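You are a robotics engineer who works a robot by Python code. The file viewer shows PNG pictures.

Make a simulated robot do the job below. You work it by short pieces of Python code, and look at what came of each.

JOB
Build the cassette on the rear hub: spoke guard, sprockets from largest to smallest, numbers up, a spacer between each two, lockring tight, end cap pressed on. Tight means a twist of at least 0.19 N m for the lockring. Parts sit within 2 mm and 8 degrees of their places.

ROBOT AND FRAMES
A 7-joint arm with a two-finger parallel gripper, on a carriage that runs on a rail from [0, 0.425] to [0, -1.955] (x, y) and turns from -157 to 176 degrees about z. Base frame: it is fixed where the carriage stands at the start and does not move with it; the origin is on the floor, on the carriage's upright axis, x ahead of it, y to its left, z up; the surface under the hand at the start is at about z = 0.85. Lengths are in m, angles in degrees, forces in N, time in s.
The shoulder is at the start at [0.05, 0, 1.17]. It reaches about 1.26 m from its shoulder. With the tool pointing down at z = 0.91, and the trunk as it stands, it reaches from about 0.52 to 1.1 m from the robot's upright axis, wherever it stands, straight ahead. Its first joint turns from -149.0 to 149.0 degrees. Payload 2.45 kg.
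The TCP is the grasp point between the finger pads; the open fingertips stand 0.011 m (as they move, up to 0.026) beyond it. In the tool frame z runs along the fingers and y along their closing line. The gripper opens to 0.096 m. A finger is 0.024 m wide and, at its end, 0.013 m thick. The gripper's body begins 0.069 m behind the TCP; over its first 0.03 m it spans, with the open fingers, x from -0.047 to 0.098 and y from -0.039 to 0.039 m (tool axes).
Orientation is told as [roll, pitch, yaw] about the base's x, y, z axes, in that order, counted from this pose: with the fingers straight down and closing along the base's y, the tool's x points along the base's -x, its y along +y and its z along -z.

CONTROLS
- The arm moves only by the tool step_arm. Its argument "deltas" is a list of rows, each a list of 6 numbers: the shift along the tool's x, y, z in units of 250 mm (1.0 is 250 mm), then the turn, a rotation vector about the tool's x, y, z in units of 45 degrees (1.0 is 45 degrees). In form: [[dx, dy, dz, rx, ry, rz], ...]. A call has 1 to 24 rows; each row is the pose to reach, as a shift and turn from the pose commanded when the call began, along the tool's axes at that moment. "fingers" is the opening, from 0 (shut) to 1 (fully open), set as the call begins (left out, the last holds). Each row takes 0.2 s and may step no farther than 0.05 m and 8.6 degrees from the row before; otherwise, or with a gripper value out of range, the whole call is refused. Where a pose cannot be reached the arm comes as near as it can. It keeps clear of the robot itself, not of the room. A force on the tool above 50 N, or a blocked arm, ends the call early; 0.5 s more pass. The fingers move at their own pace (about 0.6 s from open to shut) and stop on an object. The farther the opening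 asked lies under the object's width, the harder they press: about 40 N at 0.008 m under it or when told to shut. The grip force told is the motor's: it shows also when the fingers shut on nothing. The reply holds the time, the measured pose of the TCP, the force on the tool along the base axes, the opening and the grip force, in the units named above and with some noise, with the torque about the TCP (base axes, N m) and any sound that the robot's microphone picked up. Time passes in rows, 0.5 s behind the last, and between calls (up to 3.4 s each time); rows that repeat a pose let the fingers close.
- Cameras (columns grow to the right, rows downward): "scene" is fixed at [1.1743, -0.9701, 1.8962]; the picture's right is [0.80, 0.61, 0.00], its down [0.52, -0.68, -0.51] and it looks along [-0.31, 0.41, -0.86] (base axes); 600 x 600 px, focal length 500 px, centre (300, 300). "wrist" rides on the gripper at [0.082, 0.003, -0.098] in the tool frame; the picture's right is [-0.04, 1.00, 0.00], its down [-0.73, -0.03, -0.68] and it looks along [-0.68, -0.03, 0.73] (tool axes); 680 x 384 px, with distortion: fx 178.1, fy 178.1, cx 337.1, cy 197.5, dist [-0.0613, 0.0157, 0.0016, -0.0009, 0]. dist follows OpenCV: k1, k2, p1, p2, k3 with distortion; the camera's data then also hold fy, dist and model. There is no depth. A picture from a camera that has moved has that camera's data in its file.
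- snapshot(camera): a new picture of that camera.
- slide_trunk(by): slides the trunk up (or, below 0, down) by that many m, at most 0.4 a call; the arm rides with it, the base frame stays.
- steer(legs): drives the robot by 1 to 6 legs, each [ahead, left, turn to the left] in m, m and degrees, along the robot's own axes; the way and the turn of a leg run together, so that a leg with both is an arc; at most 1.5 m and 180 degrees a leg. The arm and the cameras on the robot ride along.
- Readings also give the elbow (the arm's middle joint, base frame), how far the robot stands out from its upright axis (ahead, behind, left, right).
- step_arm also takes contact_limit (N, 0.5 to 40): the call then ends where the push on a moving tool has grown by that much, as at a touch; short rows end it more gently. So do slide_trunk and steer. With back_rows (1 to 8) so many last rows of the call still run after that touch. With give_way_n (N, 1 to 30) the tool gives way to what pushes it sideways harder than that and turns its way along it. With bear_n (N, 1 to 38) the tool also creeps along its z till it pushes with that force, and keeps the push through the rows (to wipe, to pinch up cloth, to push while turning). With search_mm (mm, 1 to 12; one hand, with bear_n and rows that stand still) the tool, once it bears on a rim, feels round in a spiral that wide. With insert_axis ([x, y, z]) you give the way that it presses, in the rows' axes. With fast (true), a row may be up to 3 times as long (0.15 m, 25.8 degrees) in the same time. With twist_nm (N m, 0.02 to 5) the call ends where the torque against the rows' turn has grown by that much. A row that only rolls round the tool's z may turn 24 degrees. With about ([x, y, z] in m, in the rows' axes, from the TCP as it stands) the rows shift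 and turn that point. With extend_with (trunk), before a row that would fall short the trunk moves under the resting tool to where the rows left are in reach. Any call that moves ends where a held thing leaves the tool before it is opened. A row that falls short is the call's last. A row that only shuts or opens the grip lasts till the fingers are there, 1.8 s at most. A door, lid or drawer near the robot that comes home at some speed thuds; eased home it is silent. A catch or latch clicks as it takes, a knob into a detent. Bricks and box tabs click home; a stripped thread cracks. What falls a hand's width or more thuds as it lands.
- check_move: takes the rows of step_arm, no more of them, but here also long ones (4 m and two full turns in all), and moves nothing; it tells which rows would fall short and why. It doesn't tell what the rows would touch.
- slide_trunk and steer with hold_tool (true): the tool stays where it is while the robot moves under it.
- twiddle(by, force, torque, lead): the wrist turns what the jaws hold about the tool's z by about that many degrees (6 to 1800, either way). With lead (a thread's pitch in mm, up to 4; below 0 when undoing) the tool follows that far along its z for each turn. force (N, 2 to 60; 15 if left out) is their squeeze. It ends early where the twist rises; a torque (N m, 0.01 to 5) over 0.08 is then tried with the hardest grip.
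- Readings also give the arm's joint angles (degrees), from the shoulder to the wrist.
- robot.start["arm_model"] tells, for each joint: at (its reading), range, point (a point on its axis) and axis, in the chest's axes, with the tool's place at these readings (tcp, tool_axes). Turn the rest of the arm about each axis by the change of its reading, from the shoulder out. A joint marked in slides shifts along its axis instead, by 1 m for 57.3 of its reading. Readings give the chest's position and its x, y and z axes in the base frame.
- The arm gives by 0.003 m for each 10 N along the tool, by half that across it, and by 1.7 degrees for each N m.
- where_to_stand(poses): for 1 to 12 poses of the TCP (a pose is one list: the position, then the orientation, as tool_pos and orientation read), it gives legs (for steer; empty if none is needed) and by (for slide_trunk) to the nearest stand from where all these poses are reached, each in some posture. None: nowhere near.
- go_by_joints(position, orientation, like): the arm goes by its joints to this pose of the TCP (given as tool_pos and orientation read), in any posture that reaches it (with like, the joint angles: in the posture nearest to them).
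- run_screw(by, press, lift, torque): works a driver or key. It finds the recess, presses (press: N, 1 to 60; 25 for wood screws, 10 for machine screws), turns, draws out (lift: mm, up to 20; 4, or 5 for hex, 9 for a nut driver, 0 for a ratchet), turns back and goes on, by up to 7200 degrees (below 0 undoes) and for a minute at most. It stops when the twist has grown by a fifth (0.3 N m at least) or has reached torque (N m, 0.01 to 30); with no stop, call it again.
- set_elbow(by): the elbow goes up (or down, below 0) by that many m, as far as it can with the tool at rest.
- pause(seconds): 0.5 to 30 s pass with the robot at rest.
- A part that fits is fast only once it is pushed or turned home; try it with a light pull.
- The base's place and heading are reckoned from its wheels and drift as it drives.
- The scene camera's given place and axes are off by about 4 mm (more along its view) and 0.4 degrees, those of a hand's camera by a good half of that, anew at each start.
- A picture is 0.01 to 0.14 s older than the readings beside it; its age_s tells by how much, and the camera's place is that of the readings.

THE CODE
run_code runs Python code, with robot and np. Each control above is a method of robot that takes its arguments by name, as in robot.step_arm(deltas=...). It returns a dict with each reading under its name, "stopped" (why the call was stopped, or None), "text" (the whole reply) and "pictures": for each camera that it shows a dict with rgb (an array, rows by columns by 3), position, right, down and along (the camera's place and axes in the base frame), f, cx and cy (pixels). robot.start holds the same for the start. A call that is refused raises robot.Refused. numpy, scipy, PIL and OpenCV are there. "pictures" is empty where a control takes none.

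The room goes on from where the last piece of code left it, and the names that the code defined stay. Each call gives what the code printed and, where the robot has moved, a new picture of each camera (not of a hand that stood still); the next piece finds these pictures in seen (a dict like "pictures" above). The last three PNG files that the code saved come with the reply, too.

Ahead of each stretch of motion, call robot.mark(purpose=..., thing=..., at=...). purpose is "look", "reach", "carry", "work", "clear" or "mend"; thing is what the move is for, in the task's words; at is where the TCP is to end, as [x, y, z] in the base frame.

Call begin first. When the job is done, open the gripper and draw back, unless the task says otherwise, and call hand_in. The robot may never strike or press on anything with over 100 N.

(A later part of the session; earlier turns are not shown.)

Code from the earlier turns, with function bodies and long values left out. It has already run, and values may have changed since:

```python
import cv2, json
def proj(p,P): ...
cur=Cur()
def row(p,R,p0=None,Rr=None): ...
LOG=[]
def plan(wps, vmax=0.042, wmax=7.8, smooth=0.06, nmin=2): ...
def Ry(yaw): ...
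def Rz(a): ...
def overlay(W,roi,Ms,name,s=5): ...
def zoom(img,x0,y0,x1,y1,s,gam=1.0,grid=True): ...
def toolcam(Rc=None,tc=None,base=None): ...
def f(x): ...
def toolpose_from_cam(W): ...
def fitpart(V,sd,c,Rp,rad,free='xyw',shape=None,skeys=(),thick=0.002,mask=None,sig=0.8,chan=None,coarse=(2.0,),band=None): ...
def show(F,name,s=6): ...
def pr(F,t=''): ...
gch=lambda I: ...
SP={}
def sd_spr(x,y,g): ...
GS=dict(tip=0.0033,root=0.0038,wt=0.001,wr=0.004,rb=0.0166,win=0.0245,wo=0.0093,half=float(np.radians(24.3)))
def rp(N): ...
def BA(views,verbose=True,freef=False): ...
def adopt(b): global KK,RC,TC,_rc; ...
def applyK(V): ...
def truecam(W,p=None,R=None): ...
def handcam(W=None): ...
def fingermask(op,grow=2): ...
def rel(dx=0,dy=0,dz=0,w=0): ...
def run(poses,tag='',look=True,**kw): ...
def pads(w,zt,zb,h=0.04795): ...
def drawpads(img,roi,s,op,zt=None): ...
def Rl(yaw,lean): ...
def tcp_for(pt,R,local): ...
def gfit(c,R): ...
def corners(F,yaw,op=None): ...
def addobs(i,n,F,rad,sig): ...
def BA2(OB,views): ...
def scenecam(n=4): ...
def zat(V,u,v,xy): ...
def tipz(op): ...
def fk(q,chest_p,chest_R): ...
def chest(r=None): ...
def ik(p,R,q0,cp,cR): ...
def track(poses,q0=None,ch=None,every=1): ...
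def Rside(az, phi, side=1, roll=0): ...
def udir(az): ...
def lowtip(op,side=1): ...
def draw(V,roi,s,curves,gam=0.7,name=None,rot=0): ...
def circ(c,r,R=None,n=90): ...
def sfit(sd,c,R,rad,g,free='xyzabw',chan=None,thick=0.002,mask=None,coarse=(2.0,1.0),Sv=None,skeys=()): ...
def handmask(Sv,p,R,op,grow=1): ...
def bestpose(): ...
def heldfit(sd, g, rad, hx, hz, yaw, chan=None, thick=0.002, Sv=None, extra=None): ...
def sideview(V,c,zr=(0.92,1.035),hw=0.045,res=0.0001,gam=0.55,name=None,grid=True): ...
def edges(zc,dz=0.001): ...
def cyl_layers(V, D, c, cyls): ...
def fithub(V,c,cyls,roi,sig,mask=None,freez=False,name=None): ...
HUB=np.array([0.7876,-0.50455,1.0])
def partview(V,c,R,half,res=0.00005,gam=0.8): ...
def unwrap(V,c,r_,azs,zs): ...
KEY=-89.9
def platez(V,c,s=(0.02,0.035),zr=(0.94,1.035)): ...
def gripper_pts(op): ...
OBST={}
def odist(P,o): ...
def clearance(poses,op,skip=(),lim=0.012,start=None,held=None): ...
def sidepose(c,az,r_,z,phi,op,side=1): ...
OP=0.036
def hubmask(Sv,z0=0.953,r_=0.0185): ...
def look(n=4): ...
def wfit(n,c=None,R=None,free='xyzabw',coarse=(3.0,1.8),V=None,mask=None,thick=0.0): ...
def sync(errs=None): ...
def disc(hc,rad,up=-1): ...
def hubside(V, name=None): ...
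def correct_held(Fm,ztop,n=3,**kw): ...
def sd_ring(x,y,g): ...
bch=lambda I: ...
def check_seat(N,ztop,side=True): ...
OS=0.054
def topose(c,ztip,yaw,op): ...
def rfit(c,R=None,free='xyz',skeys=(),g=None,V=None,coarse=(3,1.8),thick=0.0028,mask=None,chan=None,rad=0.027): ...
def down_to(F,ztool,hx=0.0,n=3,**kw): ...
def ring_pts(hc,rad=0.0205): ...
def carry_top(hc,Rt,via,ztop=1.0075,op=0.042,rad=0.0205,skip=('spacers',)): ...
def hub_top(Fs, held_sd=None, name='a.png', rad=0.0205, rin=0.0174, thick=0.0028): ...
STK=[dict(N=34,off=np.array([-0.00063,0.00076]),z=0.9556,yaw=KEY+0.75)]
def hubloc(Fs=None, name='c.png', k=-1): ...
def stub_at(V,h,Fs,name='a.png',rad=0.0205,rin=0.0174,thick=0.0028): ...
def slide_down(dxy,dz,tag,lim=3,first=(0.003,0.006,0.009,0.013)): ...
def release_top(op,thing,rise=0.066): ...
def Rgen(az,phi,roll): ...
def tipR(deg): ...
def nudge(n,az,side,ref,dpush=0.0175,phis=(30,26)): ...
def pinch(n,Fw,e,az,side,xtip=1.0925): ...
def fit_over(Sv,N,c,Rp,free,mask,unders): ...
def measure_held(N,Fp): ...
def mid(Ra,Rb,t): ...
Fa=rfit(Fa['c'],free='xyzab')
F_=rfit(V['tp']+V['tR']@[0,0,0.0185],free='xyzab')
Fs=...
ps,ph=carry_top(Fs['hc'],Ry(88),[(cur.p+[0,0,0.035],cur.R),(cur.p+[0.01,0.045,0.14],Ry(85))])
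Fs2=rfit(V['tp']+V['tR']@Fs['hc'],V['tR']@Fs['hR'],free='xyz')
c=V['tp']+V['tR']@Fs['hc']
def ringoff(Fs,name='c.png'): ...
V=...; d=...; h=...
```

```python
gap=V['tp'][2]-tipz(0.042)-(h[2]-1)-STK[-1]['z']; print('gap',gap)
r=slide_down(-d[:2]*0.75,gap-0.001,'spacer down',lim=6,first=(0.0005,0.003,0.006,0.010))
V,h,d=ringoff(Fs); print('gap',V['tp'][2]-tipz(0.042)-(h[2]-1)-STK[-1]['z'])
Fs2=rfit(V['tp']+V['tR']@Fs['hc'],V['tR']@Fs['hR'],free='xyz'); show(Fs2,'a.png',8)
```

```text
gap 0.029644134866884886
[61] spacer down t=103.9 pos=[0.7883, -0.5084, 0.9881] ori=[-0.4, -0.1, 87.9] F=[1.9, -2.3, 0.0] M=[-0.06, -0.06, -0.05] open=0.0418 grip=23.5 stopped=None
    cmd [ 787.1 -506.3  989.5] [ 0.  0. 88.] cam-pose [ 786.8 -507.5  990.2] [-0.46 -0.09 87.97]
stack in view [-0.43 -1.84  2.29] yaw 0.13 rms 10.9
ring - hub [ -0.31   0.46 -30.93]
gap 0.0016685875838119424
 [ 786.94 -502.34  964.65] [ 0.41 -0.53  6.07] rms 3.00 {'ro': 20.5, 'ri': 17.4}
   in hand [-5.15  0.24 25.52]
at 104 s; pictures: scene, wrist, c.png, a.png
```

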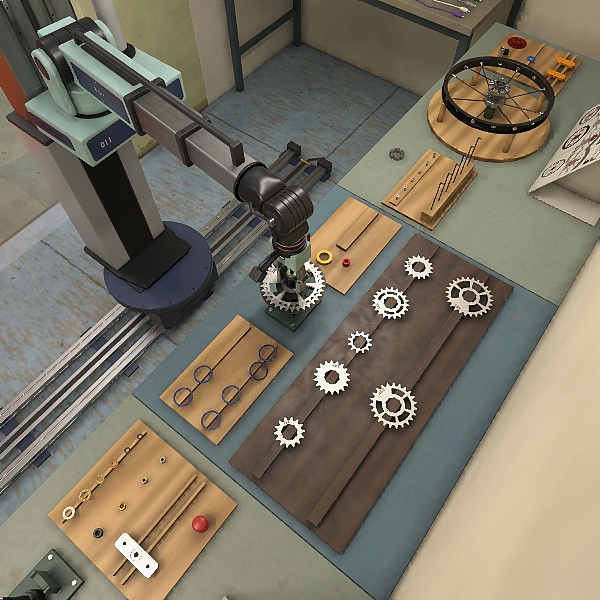

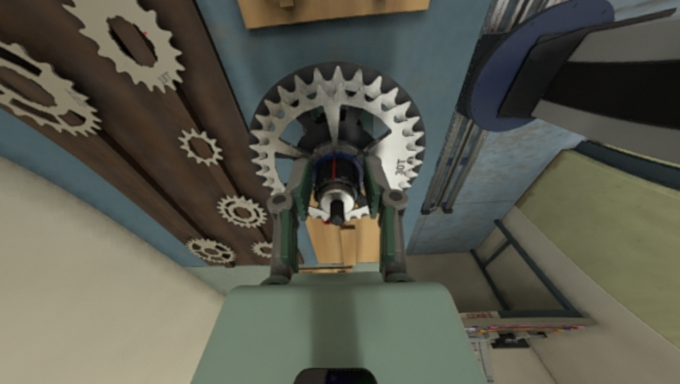

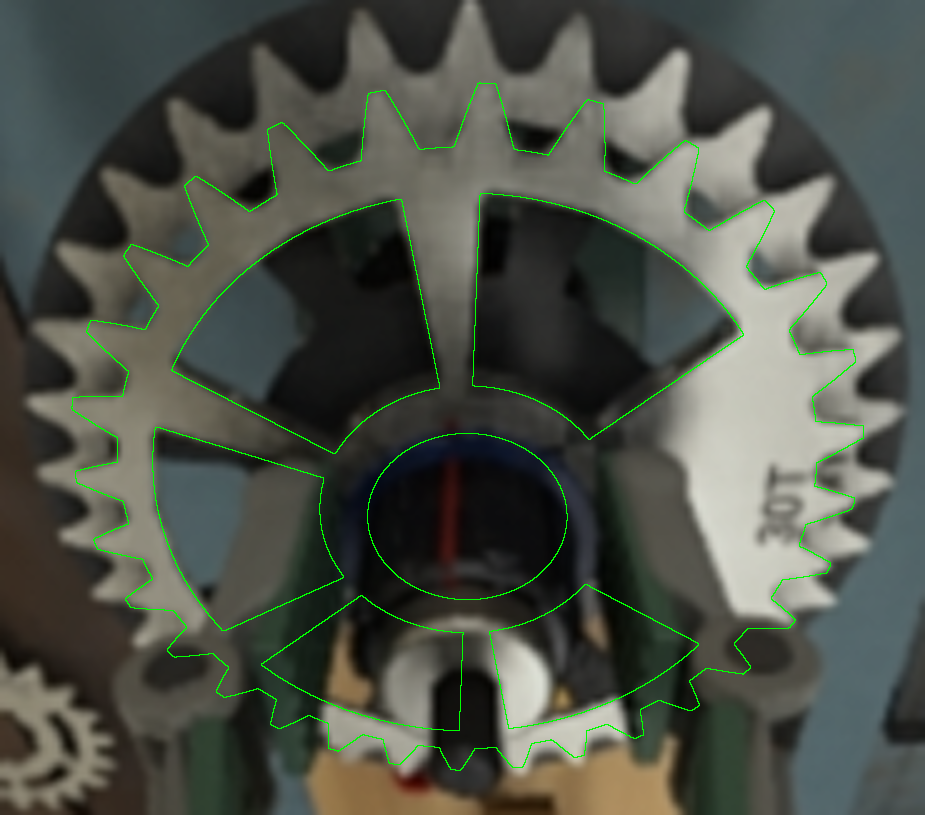

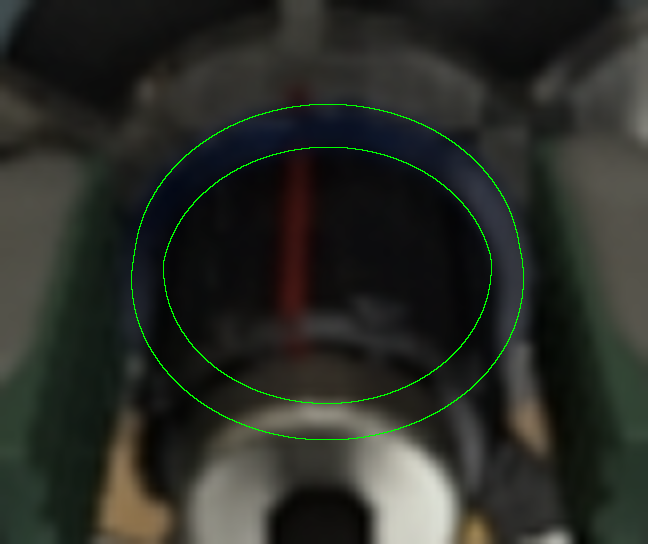

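```python
r=release_top(0.051,'spacer')
V,h=hubloc()
def ringcheck(V,h,z,name='a.png'):
    m=np.ones((384,680),np.uint8)
    cv2.fillConvexPoly(m,cv2.convexHull(proj(V,np.vstack([circ(np.r_[h[:2],z+h[2]-1+0.003],0.0165),circ(h,0.0175),circ(h+[0,0,0.016],0.007)])).round().astype(np.int32)),0)
    c=np.r_[h[:2],z+h[2]-1]; uv=proj(V,circ(c,0.035)); roi=(int(uv[:,0].min()),int(uv[:,1].min()),int(uv[:,0].max()),int(uv[:,1].max()))
    draw(V,roi,9,[(circ(c,0.0205),(0,255,0)),(circ(c-[0,0,0.0027],0.0205),(255,255,0))],gam=0.55,name=name)
ringcheck(V,h,STK[-1]['z']+0.0027)
c=SP['C']['c']; az=0
e=sidepose(c,az,rp(26)+0.011,0.879,31,OP,1)
ps=plan([(cur.p+[0.07,0.08,-0.005],mid(cur.R,e[1],0.3)),(e[0]+[-0.015,-0.012,0.035],mid(cur.R,e[1],0.9)),e]); clearance(ps,OP,lim=0.02); print(len(ps))
print(robot.check_move(deltas=[row(p,R) for p,R in ps])['text'])
```

```text
[62] release t=104.7 pos=[0.7872, -0.5058, 0.987] ori=[-0.4, -0.1, 87.9] F=[0.1, 0.1, 0.9] M=[0.01, -0.02, 0.01] open=0.0511 grip=0.0 stopped=None
    ['mean force: [0.81, -0.72, 0.24]']
    cmd [ 787.1 -506.3  989.5] [ 0.  0. 88.] cam-pose [ 786.5 -505.8  988.6] [-0.43 -0.12 87.95]
[63] rise t=106.3 pos=[0.7875, -0.5084, 1.054] ori=[-0.4, -0.1, 87.9] F=[1.5, 0.3, 0.2] M=[0.03, 0.02, 0.01] open=0.0511 grip=0.0 stopped=None
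    cmd [ 787.1 -506.3 1055.5] [ 0.  0. 88.] cam-pose [ 785.4 -507.6 1055.2] [-0.39 -0.07 87.95]
stack in view [-1.   -1.5   1.04] yaw 0.14 rms 15.1
clearance: {'finger-board': (np.float64(9.6), 11), 'finger-C': (np.float64(9.8), 11), 'knuckle-G': (np.float64(11.0), 11), 'finger-axle': (np.float64(11.9), 1), 'link-G': (np.float64(12.1), 11), 'finger-G': (np.float64(12.6), 11), 'finger-table': (np.float64(15.6), 11), 'knuckle-railN': (np.float64(19.9), 11), 'link-railN': (np.float64(19.9), 11)}
12
every row is in reach
at 106 s; pictures: scene, wrist, c.png, a.png
```

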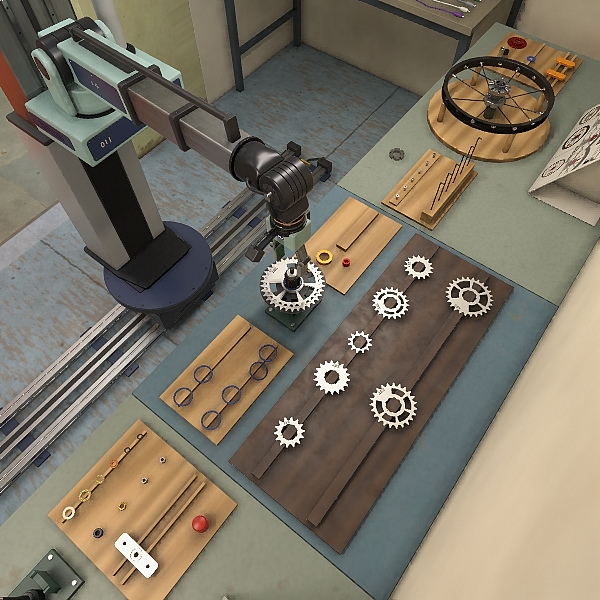

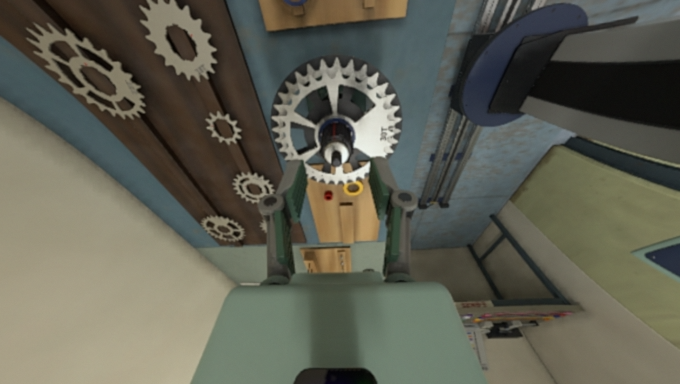

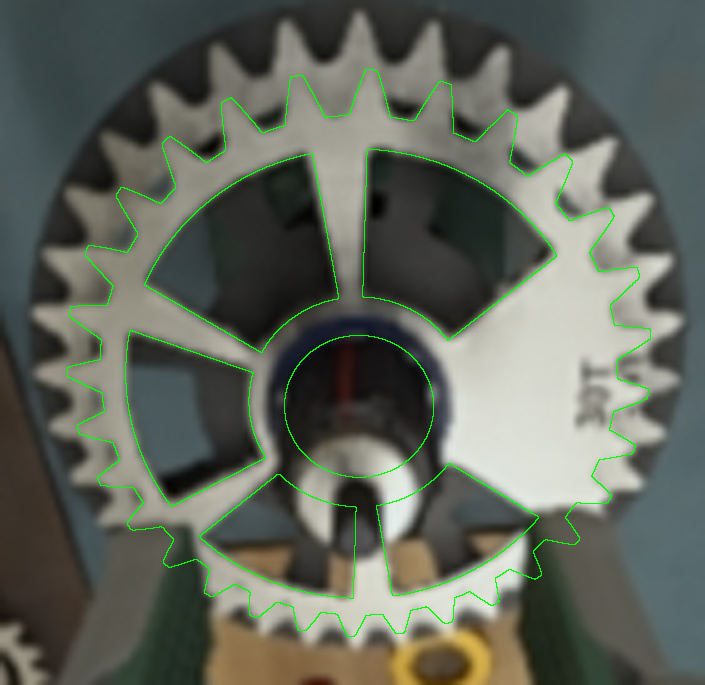

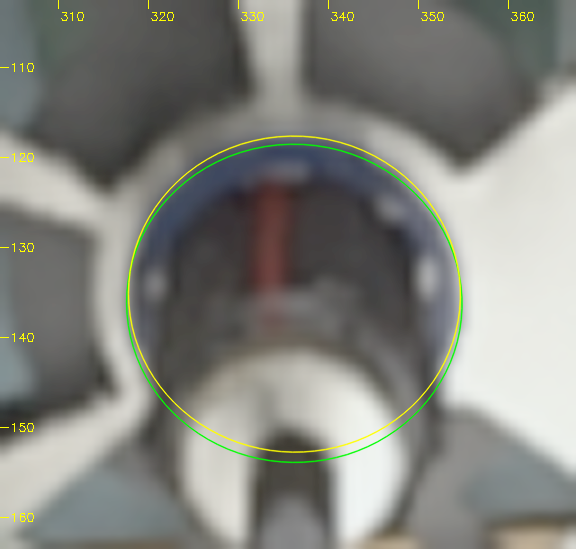

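```python
R_=rp(26)
for az_ in (0,-5,5):
  test=[sidepose(c,az_,R_-0.018,0.8748,26,OP,1)]; clearance(test,OP,skip='C',start=test[0],lim=0.01)
  c2=c+udir(az_)*0.018; test=[sidepose(c2,az_,(c2[0]-1.0925),0.8736,16,OP,1)]; clearance(test,OP,skip='C',start=test[0],lim=0.01)
robot.mark(purpose='reach',thing='sprocket (26 teeth)',at=list(e[0]))
r=run(ps,'before 26T',fingers=OP/0.096)
Fc=wfit('C',coarse=(4,2.5,1.5)); show(Fc,'a.png',6)
Fg=wfit('G',coarse=(4,2.5,1.5)); show(Fg,'b.png',6)
```

```text
clearance: {'finger-board': (np.float64(4.8), 0)}
clearance: {'finger-board': (np.float64(2.8), 0), 'finger-railF': (np.float64(6.0), 0), 'body-G': (np.float64(7.0), 0), 'link-G': (np.float64(7.2), 0), 'knuckle-board': (np.float64(7.3), 0), 'link-board': (np.float64(7.6), 0), 'finger-table': (np.float64(8.8), 0)}
clearance: {'finger-board': (np.float64(4.8), 0)}
clearance: {'finger-board': (np.float64(2.8), 0), 'finger-railF': (np.float64(5.0), 0), 'link-G': (np.float64(6.9), 0), 'body-G': (np.float64(7.0), 0), 'knuckle-board': (np.float64(7.3), 0), 'link-board': (np.float64(7.6), 0), 'finger-table': (np.float64(8.8), 0)}
clearance: {'finger-board': (np.float64(4.8), 0)}
clearance: {'finger-board': (np.float64(2.8), 0), 'finger-railF': (np.float64(5.0), 0), 'link-G': (np.float64(7.0), 0), 'body-G': (np.float64(7.0), 0), 'knuckle-board': (np.float64(7.3), 0), 'link-board': (np.float64(7.6), 0), 'finger-table': (np.float64(8.8), 0)}
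[64] before 26T t=109.4 pos=[1.0333, -0.2347, 0.9058] ori=[-59.3, -0.1, 90.1] F=[-0.9, 0.7, -0.5] M=[0.04, 0.0, 0.02] open=0.0358 grip=0.1 stopped=None
    cmd [1032.7 -235.1  908.1] [-59.   0.  90.] cam-pose [1032.1 -235.5  905.3] [-59.35   0.05  90.16]
C [1111.26 -235.91  871.63] [-0.13 -0.21 -9.89] vs stored [ 1.5  -0.78 -1.06] rms 5.9
G [ 971.73 -236.55  871.97] [  0.15   0.05 -69.9 ] vs stored [ 0.97 -1.19 -0.72] rms 6.9
at 109 s; pictures: scene, wrist, a.png, b.png
```

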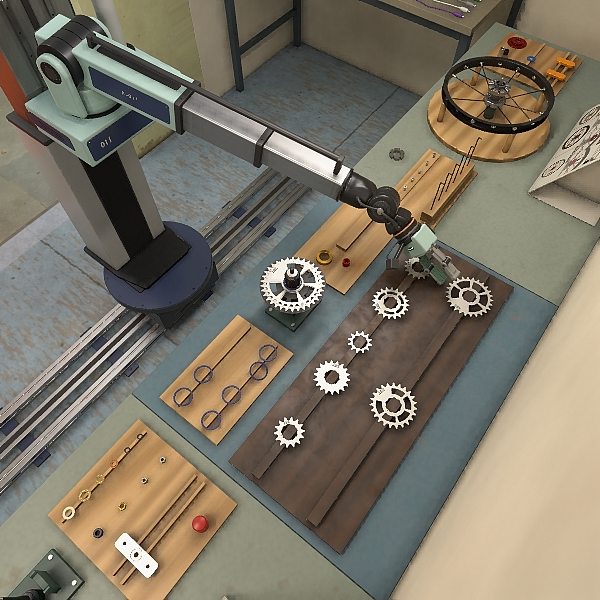

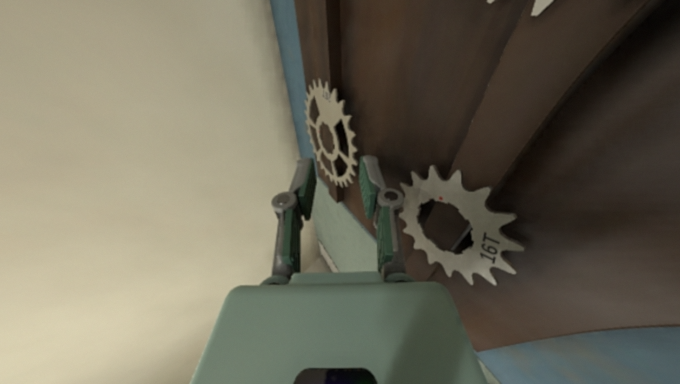

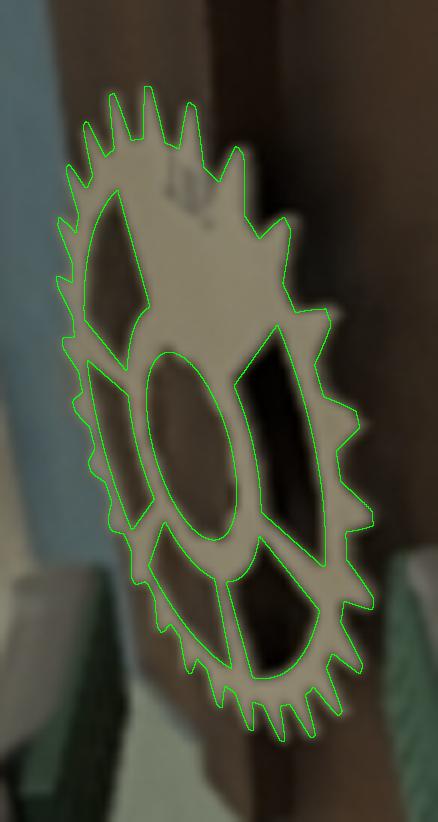

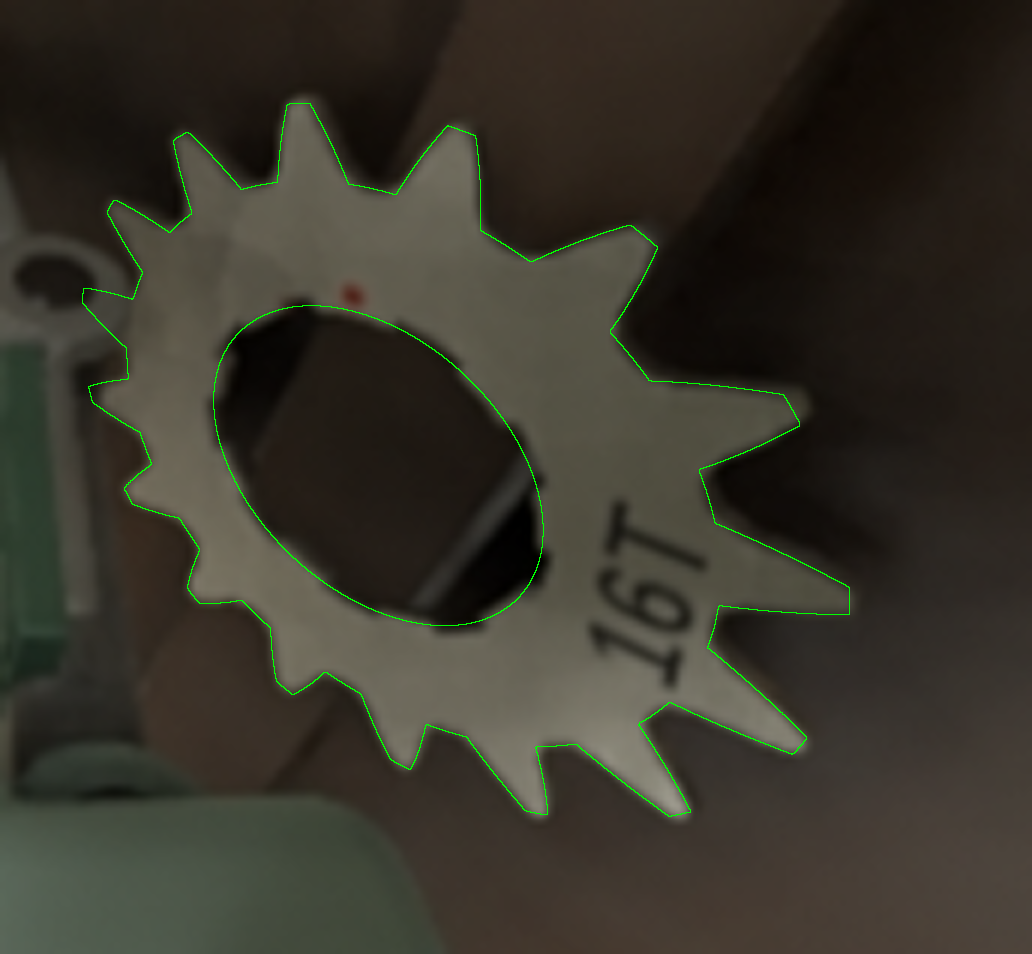

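```python
sync([Fc['c']-SP['C']['c'],Fg['c']-SP['G']['c']])
Fw,e=nudge('C',0,1,'G')
```

```text
sync [1030.9 -234.5  906.2] [-59.25   0.    90.1 ]
clearance: {'knuckle-G': (np.float64(4.8), 2), 'finger-board': (np.float64(4.8), 6), 'link-G': (np.float64(5.3), 3)}
[65] nudge t=111.7 pos=[1.0574, -0.237, 0.9043] ori=[-64.0, 0.2, 90.0] F=[1.0, -0.1, 0.1] M=[-0.01, 0.04, 0.0] open=0.0358 grip=0.1 stopped=None
    cmd [1054.4 -235.1  902.6] [-64.   0.  90.] cam-pose [1056.1 -236.6  903.7] [-63.99   0.09  90.05]
scene [1109.86 -233.02  871.69] [  1.6   -7.37 -10.38] rms 33.69 {}
G [ 972.35 -236.5   871.77] [ -0.1   -0.13 -69.95] vs stored [ 1.59 -1.14 -0.92] rms 6.7
C [1110.49 -235.1   874.11] [  1.39  -7.81 -10.44] vs stored [0.73 0.03 1.43] rms 5.3
tilt 7.928540320698621 tip [1070.4118 -235.4754  876.824 ] r 40.07554930309275 az 0.5409726635150155 below top 8.21263970280124
at 112 s; pictures: scene, wrist, b.png, a.png
```

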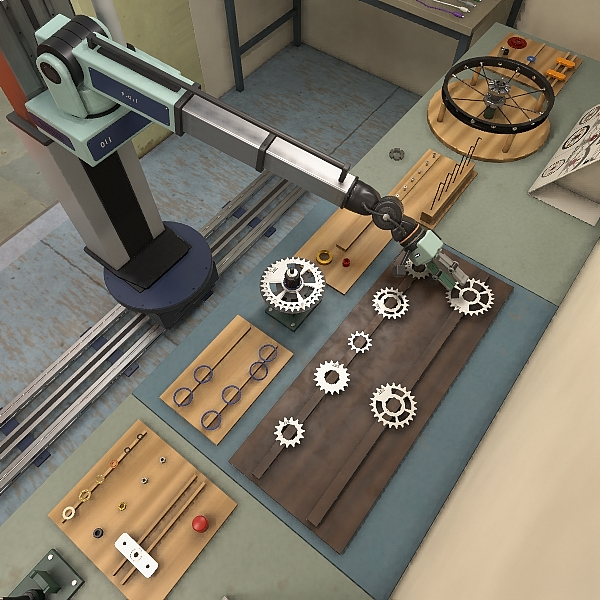

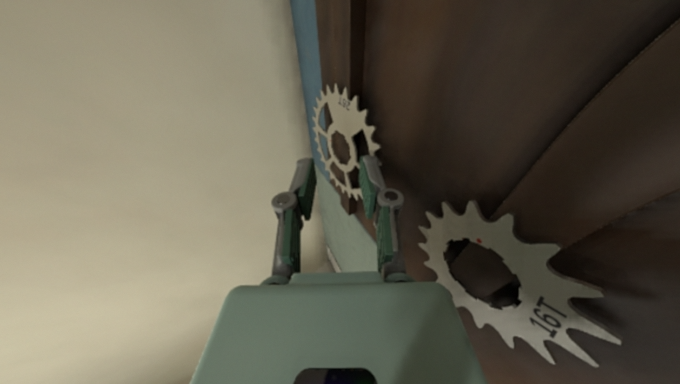

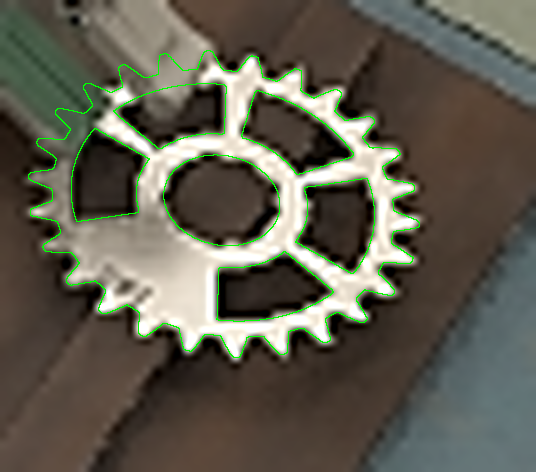

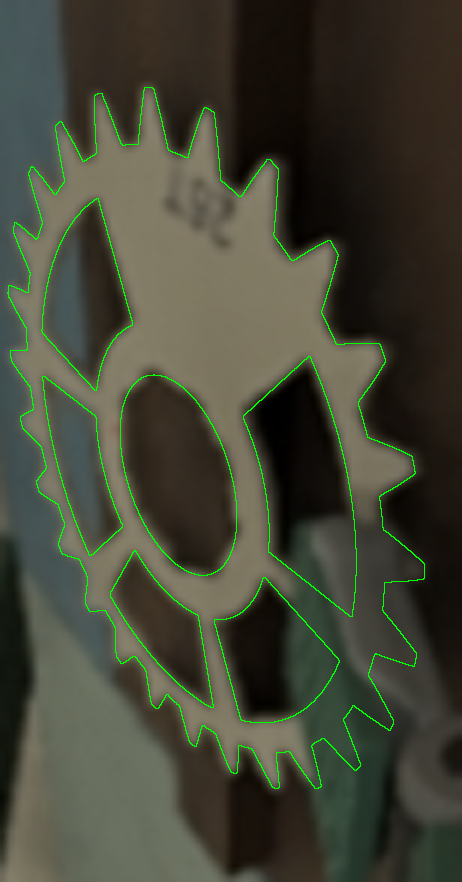

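```python
sync([e]); c=np.r_[Fw['c'][:2],0.8727]
ps=[sidepose(c,0,r_,z,ph_,OP,1) for r_,z,ph_ in [(0.042,0.882,27),(0.052,0.885,29),(0.061,0.880,30),(0.060,0.8755,30)]]
clearance(ps,OP,skip='C',lim=0.006)
robot.mark(purpose='mend',thing='sprocket (26 teeth)',at=list(ps[-1][0]))
r=run(ps,'back out')
Fg=wfit('G',coarse=(4,2.5,1.5)); e=Fg['c']-SP['G']['c']
V=truecam(cur.W); V['position']=V['position']-e; V['tp']=V['tp']-e
Fc=wfit('C',V=V,coarse=(4,2.5,1.5)); show(Fc,'a.png',6)
tp=V['tp']+V['tR']@lowtip(OP,1); print('tip',tp*1000,(tp-Fc['c'])*1000)
for i,w in enumerate(LOG):
    if w['tag']=='nudge': print(i,(w['p']+w['R']@lowtip(OP,1 if w['R'][2,1]<0 else -1))*1000)
```

```text
sync [1054.5 -235.4  904.6] [-63.99   0.1   90.02]
clearance: {'finger-board': (np.float64(5.9), 3)}
[66] back out t=112.8 pos=[1.0383, -0.2368, 0.904] ori=[-60.1, 0.1, 90.0] F=[-0.2, -0.1, 0.5] M=[0.02, -0.04, 0.0] open=0.0358 grip=0.1 stopped=None
    cmd [1036.6 -235.1  904.3] [-60.   0.  90.] cam-pose [1038.2 -236.8  904. ] [-60.05   0.09  90.  ]
G [ 972.93 -236.61  871.48] [ -0.04  -0.01 -70.01] vs stored [ 2.17 -1.25 -1.2 ] rms 6.6
C [1110.97 -234.99  872.21] [ -0.22  -0.07 -10.47] vs stored [ 1.22  0.13 -0.48] rms 5.0
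tip [1049.9773 -235.5718  876.4348] [-60.9932  -0.5788   4.2295]
45 [1063.8726 -746.142   874.1507]
65 [1073.2906 -237.097   876.523 ]
at 113 s; pictures: scene, wrist, a.png
```

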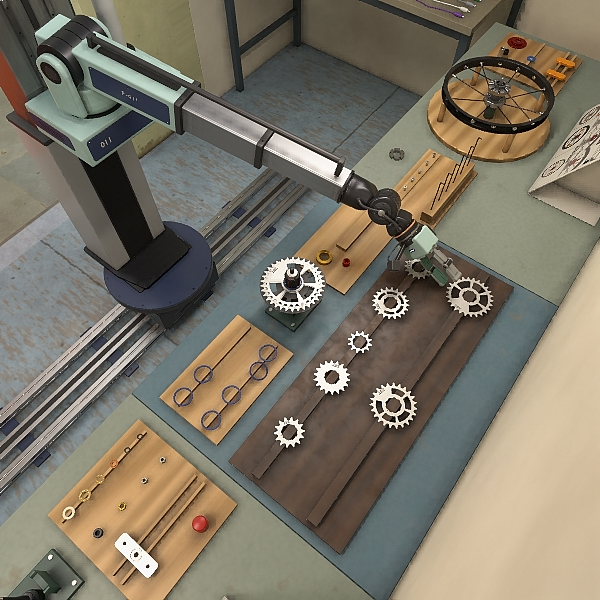

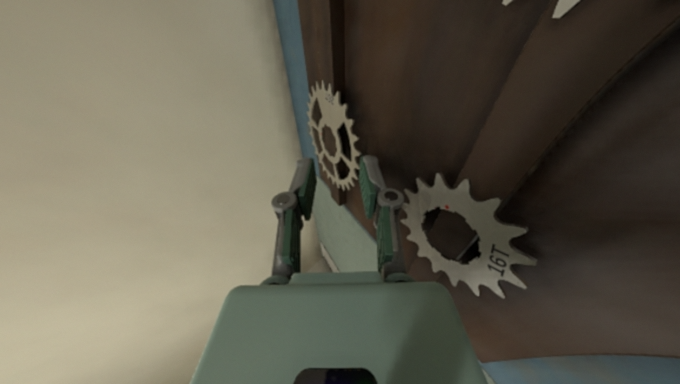

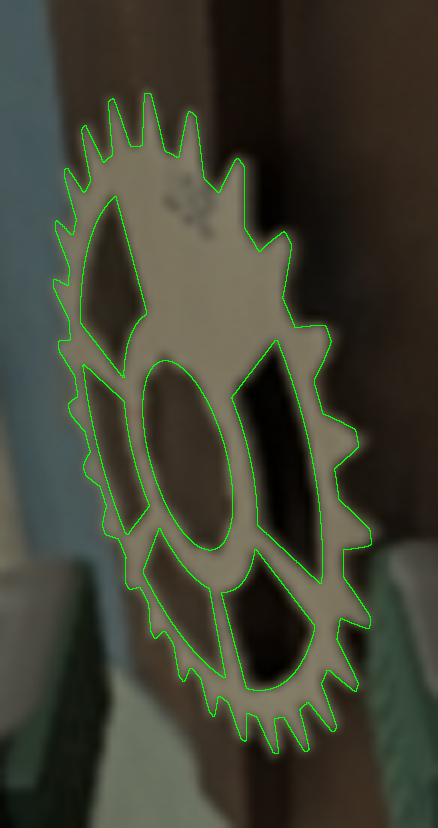

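```python
sync([e]); 
tp0=cur.p+cur.R@lowtip(OP,1); c=tp0+(Fc['c']-tp); print(c)
SP['C']['c']=np.r_[c[:2],0.8727]; zt=c[2]+0.0005
R_=rp(26); r0=0.061; r1=R_-0.0007-0.0165
rs=np.linspace(r0,r1,7)[1:]
ps=[sidepose(c,0,r_,zt+(0.0005 if i==0 else 0),30-4*max(0,i-1)/4,OP,1) for i,r_ in enumerate(rs)]
ps+=[ps[-1],sidepose(c,0,r1+0.005,zt,26,OP,1)]
clearance(ps,OP,skip='C',lim=0.006)
robot.mark(purpose='work',thing='sprocket (26 teeth)',at=list(ps[-1][0]))
r=run(ps,'nudge',contact_limit=12)
Sv=scenecam(); p,R=bestpose()
F=sfit(sd_spr,SP['C']['c']+udir(0)*0.0175-[0,0,0.001],tipR(10)@Rz(SP['C']['yaw']),R_+0.01,dict(GS,N=26),'xyabw',thick=0,mask=handmask(Sv,p,R,OP),Sv=Sv,coarse=(3,2,1)); pr(dict(F,g={}),'scene')
show(F,'b.png',8)
Fr=wfit('G',coarse=(4,2.5,1.5)); e=Fr['c']-SP['G']['c']
V=truecam(cur.W); V['position']=V['position']-e; V['tp']=V['tp']-e
Fw=wfit('C',F['c'],F['R'],V=V,coarse=(2.5,1.5)); show(Fw,'a.png',6)
tp=V['tp']+V['tR']@lowtip(OP,1); print('tilt',np.degrees(np.arccos(Fw['R'][2,2])),'tip',tp*1000,'r',np.linalg.norm((Fw['c']-tp)[:2])*1000,'az',np.degrees(np.arctan2(*(Fw['c']-tp)[1::-1])),'below top',(Fw['R'].T@(tp-Fw['c']))[2]*1000)
```

```text
sync [1036.  -235.5  905.2] [-60.05   0.07  90.  ]
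[ 1.111  -0.235   0.8722]
clearance: {'finger-board': (np.float64(2.7), 5), 'knuckle-G': (np.float64(4.3), 1), 'link-G': (np.float64(4.8), 2)}
[67] nudge t=114.9 pos=[1.0565, -0.2354, 0.8987] ori=[-63.6, -0.1, 90.0] F=[1.0, -0.2, -0.3] M=[-0.01, 0.04, -0.01] open=0.0358 grip=0.1 stopped=None
    cmd [1054.6 -235.   900.5] [-64.   0.  90.] cam-pose [1057.  -235.6  898.9] [-63.54  -0.22  90.02]
scene [1127.26 -238.69  871.7 ] [ -3.03  11.05 -15.18] rms 24.57 {}
G [ 973.1  -236.4   872.17] [ -0.23  -0.08 -69.97] vs stored [ 2.34 -1.04 -0.52] rms 6.8
C [1127.04 -239.    871.3 ] [ -3.02  11.2  -15.26] vs stored [16.07 -4.02 -1.4 ] rms 7.9
tilt 11.594833379820212 tip [1070.2839 -234.4561  871.563 ] r 56.938822288223136 az -4.5795417570305705 below top -11.154057967674014
at 115 s; pictures: scene, wrist, b.png, a.png
```

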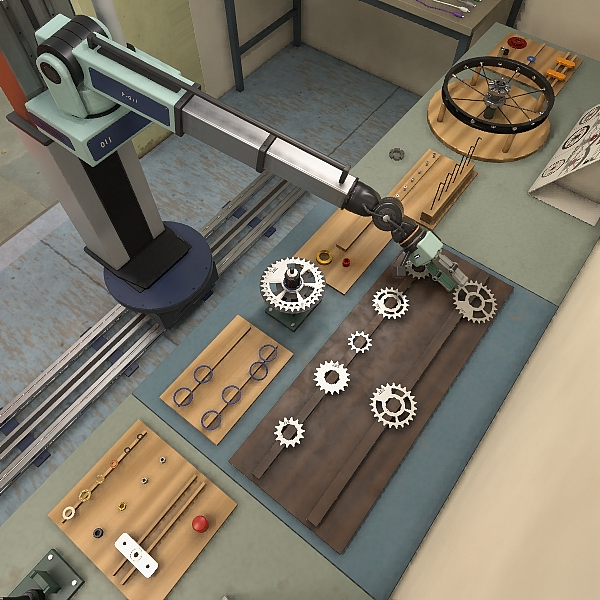

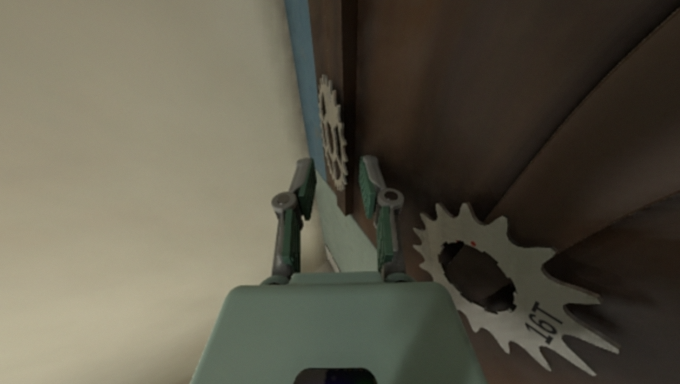

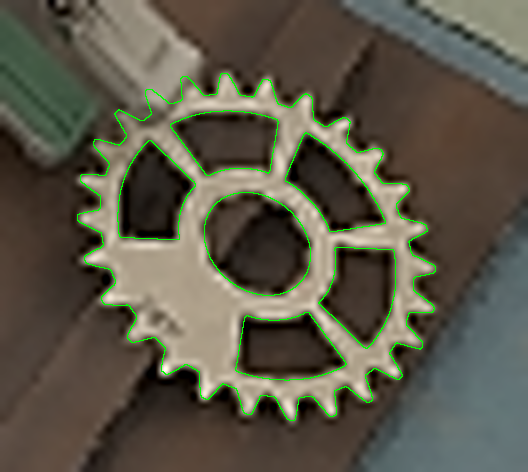

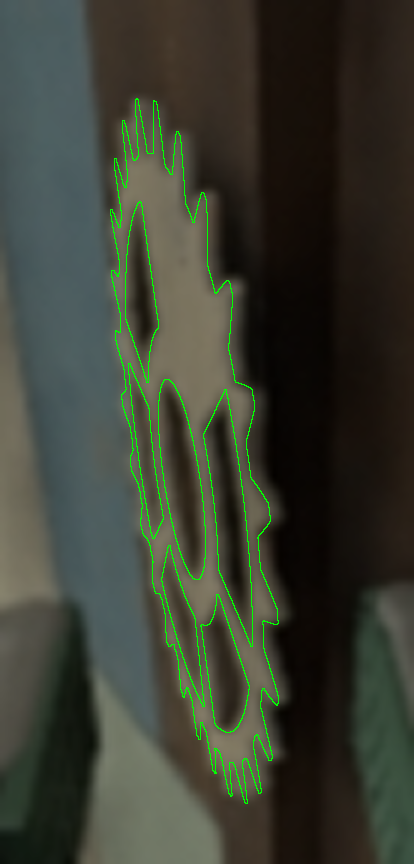

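```python
Fh=pinch('C',Fw,e,0,1,xtip=1.093)
```

```text
sync [1054.6 -234.6  899.5] [-63.67  -0.14  90.01]
clearance: {'finger-board': (np.float64(2.2), 0), 'finger-railF': (np.float64(5.6), 5), 'link-G': (np.float64(5.7), 3)}
final r 0.034040892441663084
[68] slide in t=116.6 pos=[1.0765, -0.2408, 0.8985] ori=[-73.9, 0.1, 89.7] F=[0.2, 0.5, -0.1] M=[-0.02, -0.01, 0.0] open=0.0358 grip=0.0 stopped=None
    cmd [1072.5 -239.   898.2] [-74.   0.  90.] cam-pose [1076.4 -239.6  898.5] [-73.96   0.07  89.71]
 [1127.27 -238.37  871.3 ] [ -3.01  11.2  -15.18] rms 24.42 {}
[69] pinch t=117.4 pos=[1.0766, -0.2409, 0.8982] ori=[-74.2, -0.3, 89.7] F=[-0.6, -0.1, 0.9] M=[0.0, 0.04, -0.02] open=0.0022 grip=37.2 stopped=None
    ['mean force: [0.07, -0.18, 0.01]']
    cmd [1072.5 -239.   898.2] [-74.   0.  90.] cam-pose [1076.  -238.7  897.7] [-74.37  -0.22  89.85]
held: world [1130.77 -238.97  883.4 ] [ -3.89  15.16 -15.51] in hand [-0.32 -1.   57.55] x-axis rel. tool az -14.87 rms 25.5
key rel. tool az -14.873750012307186
at 117 s; pictures: scene, wrist, a.png, b.png, c.png
```

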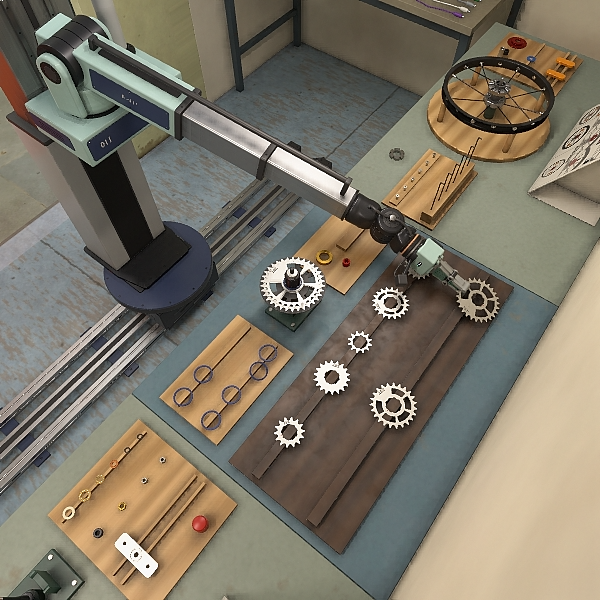

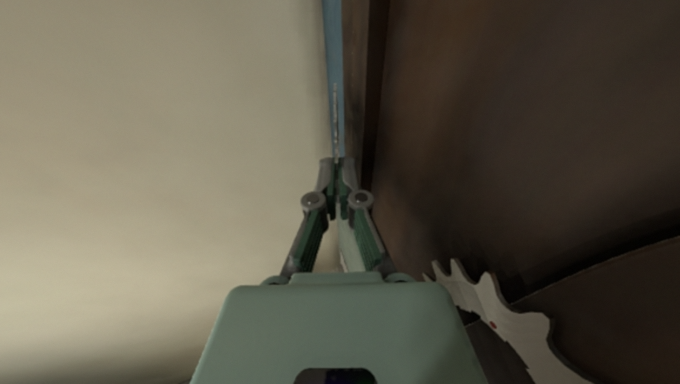

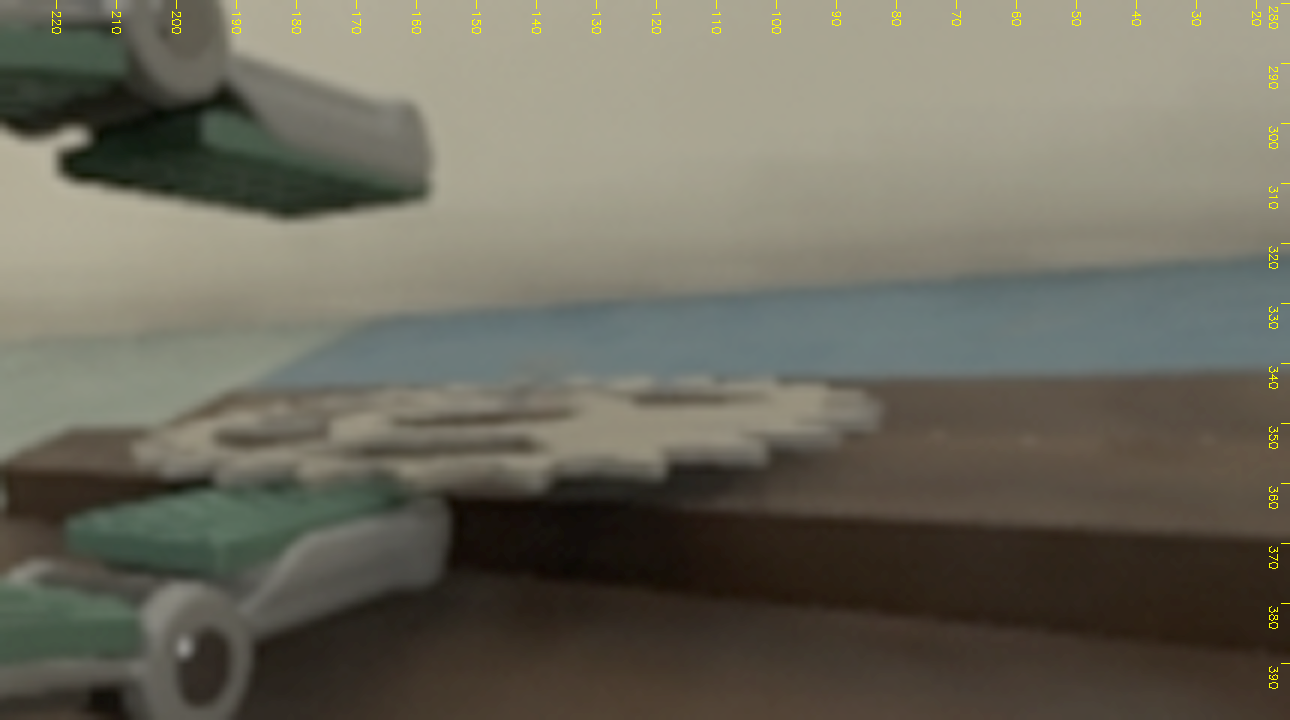

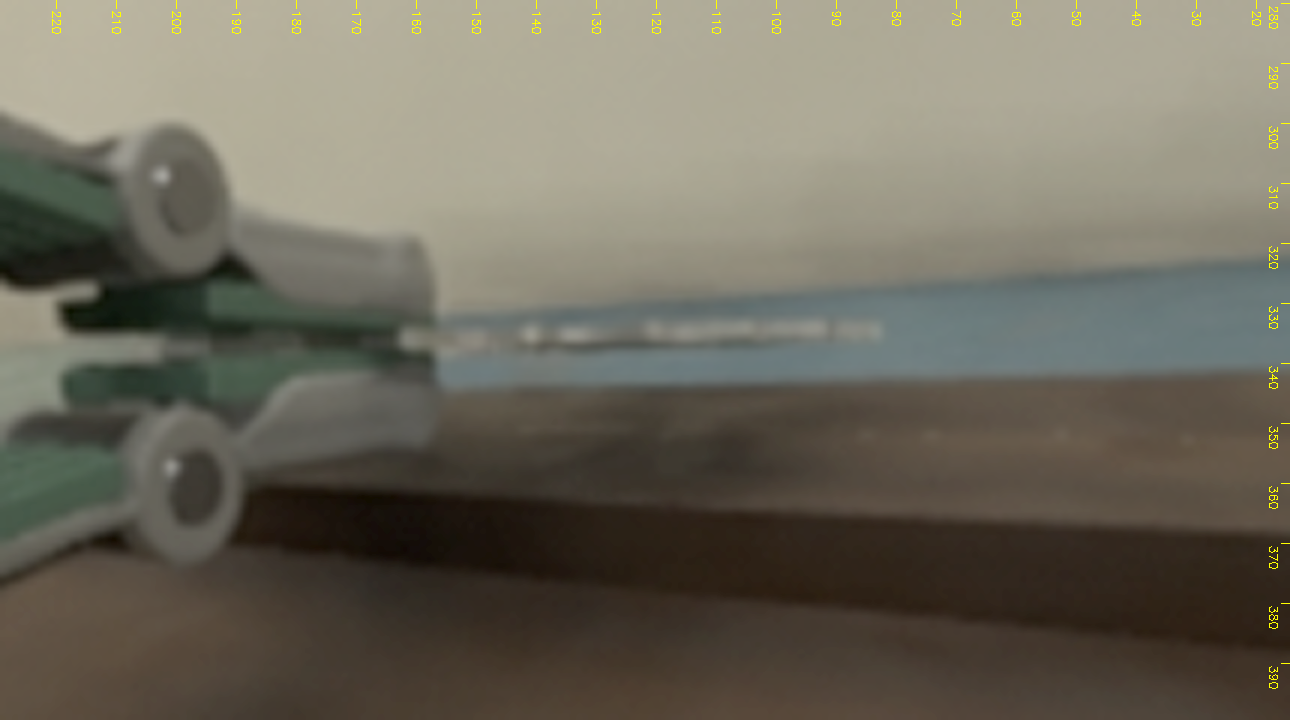

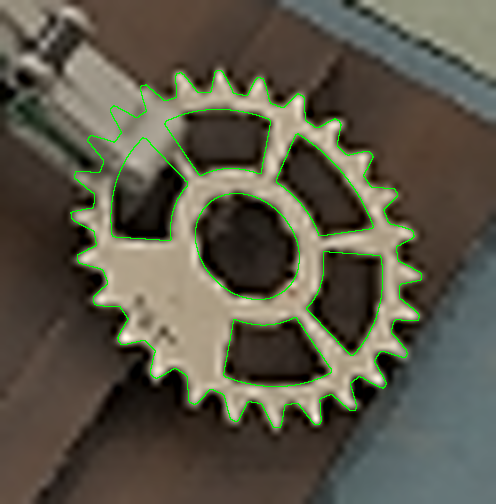

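```python
OBST.pop('C',None)
azh=KEY-Fh['hang']; Rh=Rside(azh,0,1); ph=tcp_for(HUB+[0,0,0.027],Rh,Fh['hc']); print(azh,ph)
ps=plan([(cur.p+[-0.005,0,0.045],Rside(-3,12,1)),(np.r_[0.5*(cur.p+ph)[:2],1.02],Rside(azh*0.5,4,1)),(ph+[0.025,0.02,0.012],Rside(azh*0.92,0,1)),(ph,Rh)],smooth=0.05)+[(ph-[0,0,z],Rh) for z in (0.012,0.020)]
held=Fh['hc']+np.array([[r_*np.cos(t),0,r_*np.sin(t)] for r_ in (0.03,0.056) for t in np.linspace(0,2*np.pi,24)])
clearance(ps,0.002,held=held,lim=0.025); print(len(ps)); q=track(ps,every=3)
print(robot.check_move(deltas=[row(p,R) for p,R in ps])['text'])
```

```text
-75.02624998769282 [ 0.7724 -0.449   1.026 ]
clearance: {'body-G': (np.float64(9.9), 0), 'finger-railF': (np.float64(11.2), 0), 'held-board': (np.float64(13.5), 0), 'finger-hub': (np.float64(13.6), 13), 'held-hub': (np.float64(14.3), 14), 'link-G': (np.float64(14.3), 0), 'body-railN': (np.float64(15.7), 0), 'held-axle': (np.float64(17.3), 11), 'held-railF': (np.float64(17.7), 0), 'held-table': (np.float64(19.5), 0), 'finger-board': (np.float64(22.6), 0), 'link-railN': (np.float64(23.0), 0), 'wrist-G': (np.float64(24.1), 0), 'body-board': (np.float64(24.3), 0)}
15
0 [ 1.071 -0.239  0.912] [-12.  76.  11.  11. -84. -12.  -3.] wrist [ 0.861 -0.236  0.967]
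3 [ 1.009 -0.282  0.974] [-15.  78.  10.  10. -93. -31.   8.] wrist [ 0.804 -0.219  1.007]
6 [ 0.921 -0.345  1.018] [-16.  79.   8.   8. -93. -53.  10.] wrist [ 0.75  -0.212  1.033]
9 [ 0.834 -0.404  1.033] [-16.  79.   7.   7. -92. -75.  11.] wrist [ 0.725 -0.217  1.037]
12 [ 0.772 -0.449  1.026] [-15.  78.   7.   7. -90. -89.  12.] wrist [ 0.716 -0.24   1.026]
14 [ 0.772 -0.449  1.006] [-15.  77.   7.   7. -90. -89.  13.] wrist [ 0.716 -0.24   1.006]
every row is in reach
at 117 s; pictures: scene, wrist
```

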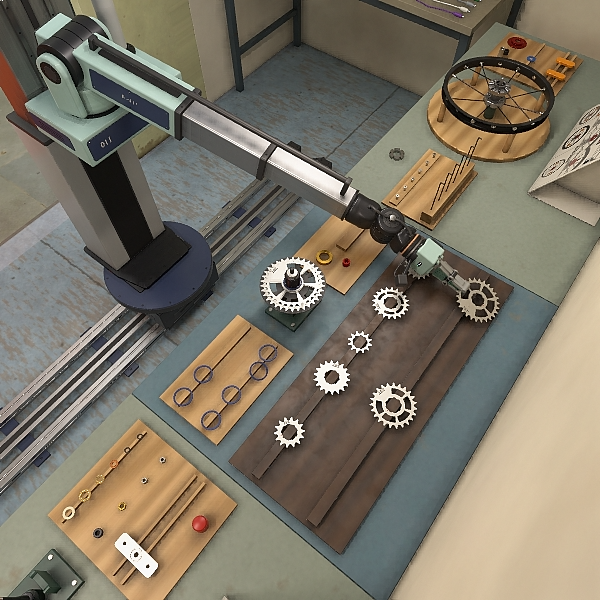

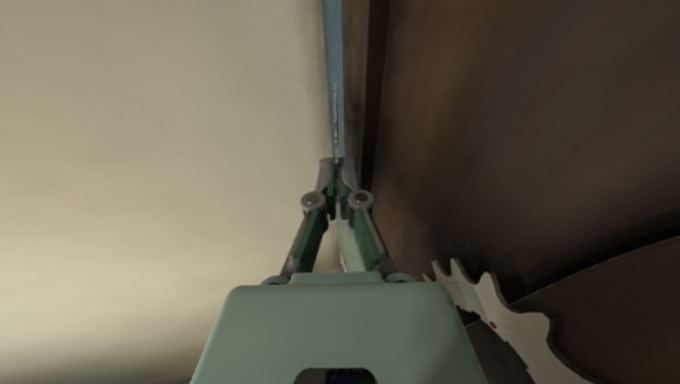

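```python
robot.mark(purpose='carry',thing='sprocket (26 teeth)',at=list(ph-[0,0,0.049]))
r=run(ps,'26T over hub')
F=measure_held(26,Fh)
```

```text
[70] 26T over hub t=120.9 pos=[0.7732, -0.4514, 1.0061] ori=[-89.8, -0.3, 14.8] F=[-0.5, 0.0, -1.0] M=[0.0, 0.03, 0.02] open=0.0022 grip=36.1 stopped=None
    cmd [ 772.4 -449.  1006. ] [-90.     0.    14.97] cam-pose [ 772.9 -449.8 1005.4] [-89.78  -0.27  14.77]
wrist {'lat': np.float64(1.25), 'wax': np.float64(8.4), 'ztop': np.float64(1015.39), 'body': array([-16.25,  17.95])}
top z 1006.1 offset [ 2.08 -3.68] yaw err 0.20 tilt [0.21 0.28] rms 37.6
at 121 s; pictures: scene, wrist, a.png, b.png
```

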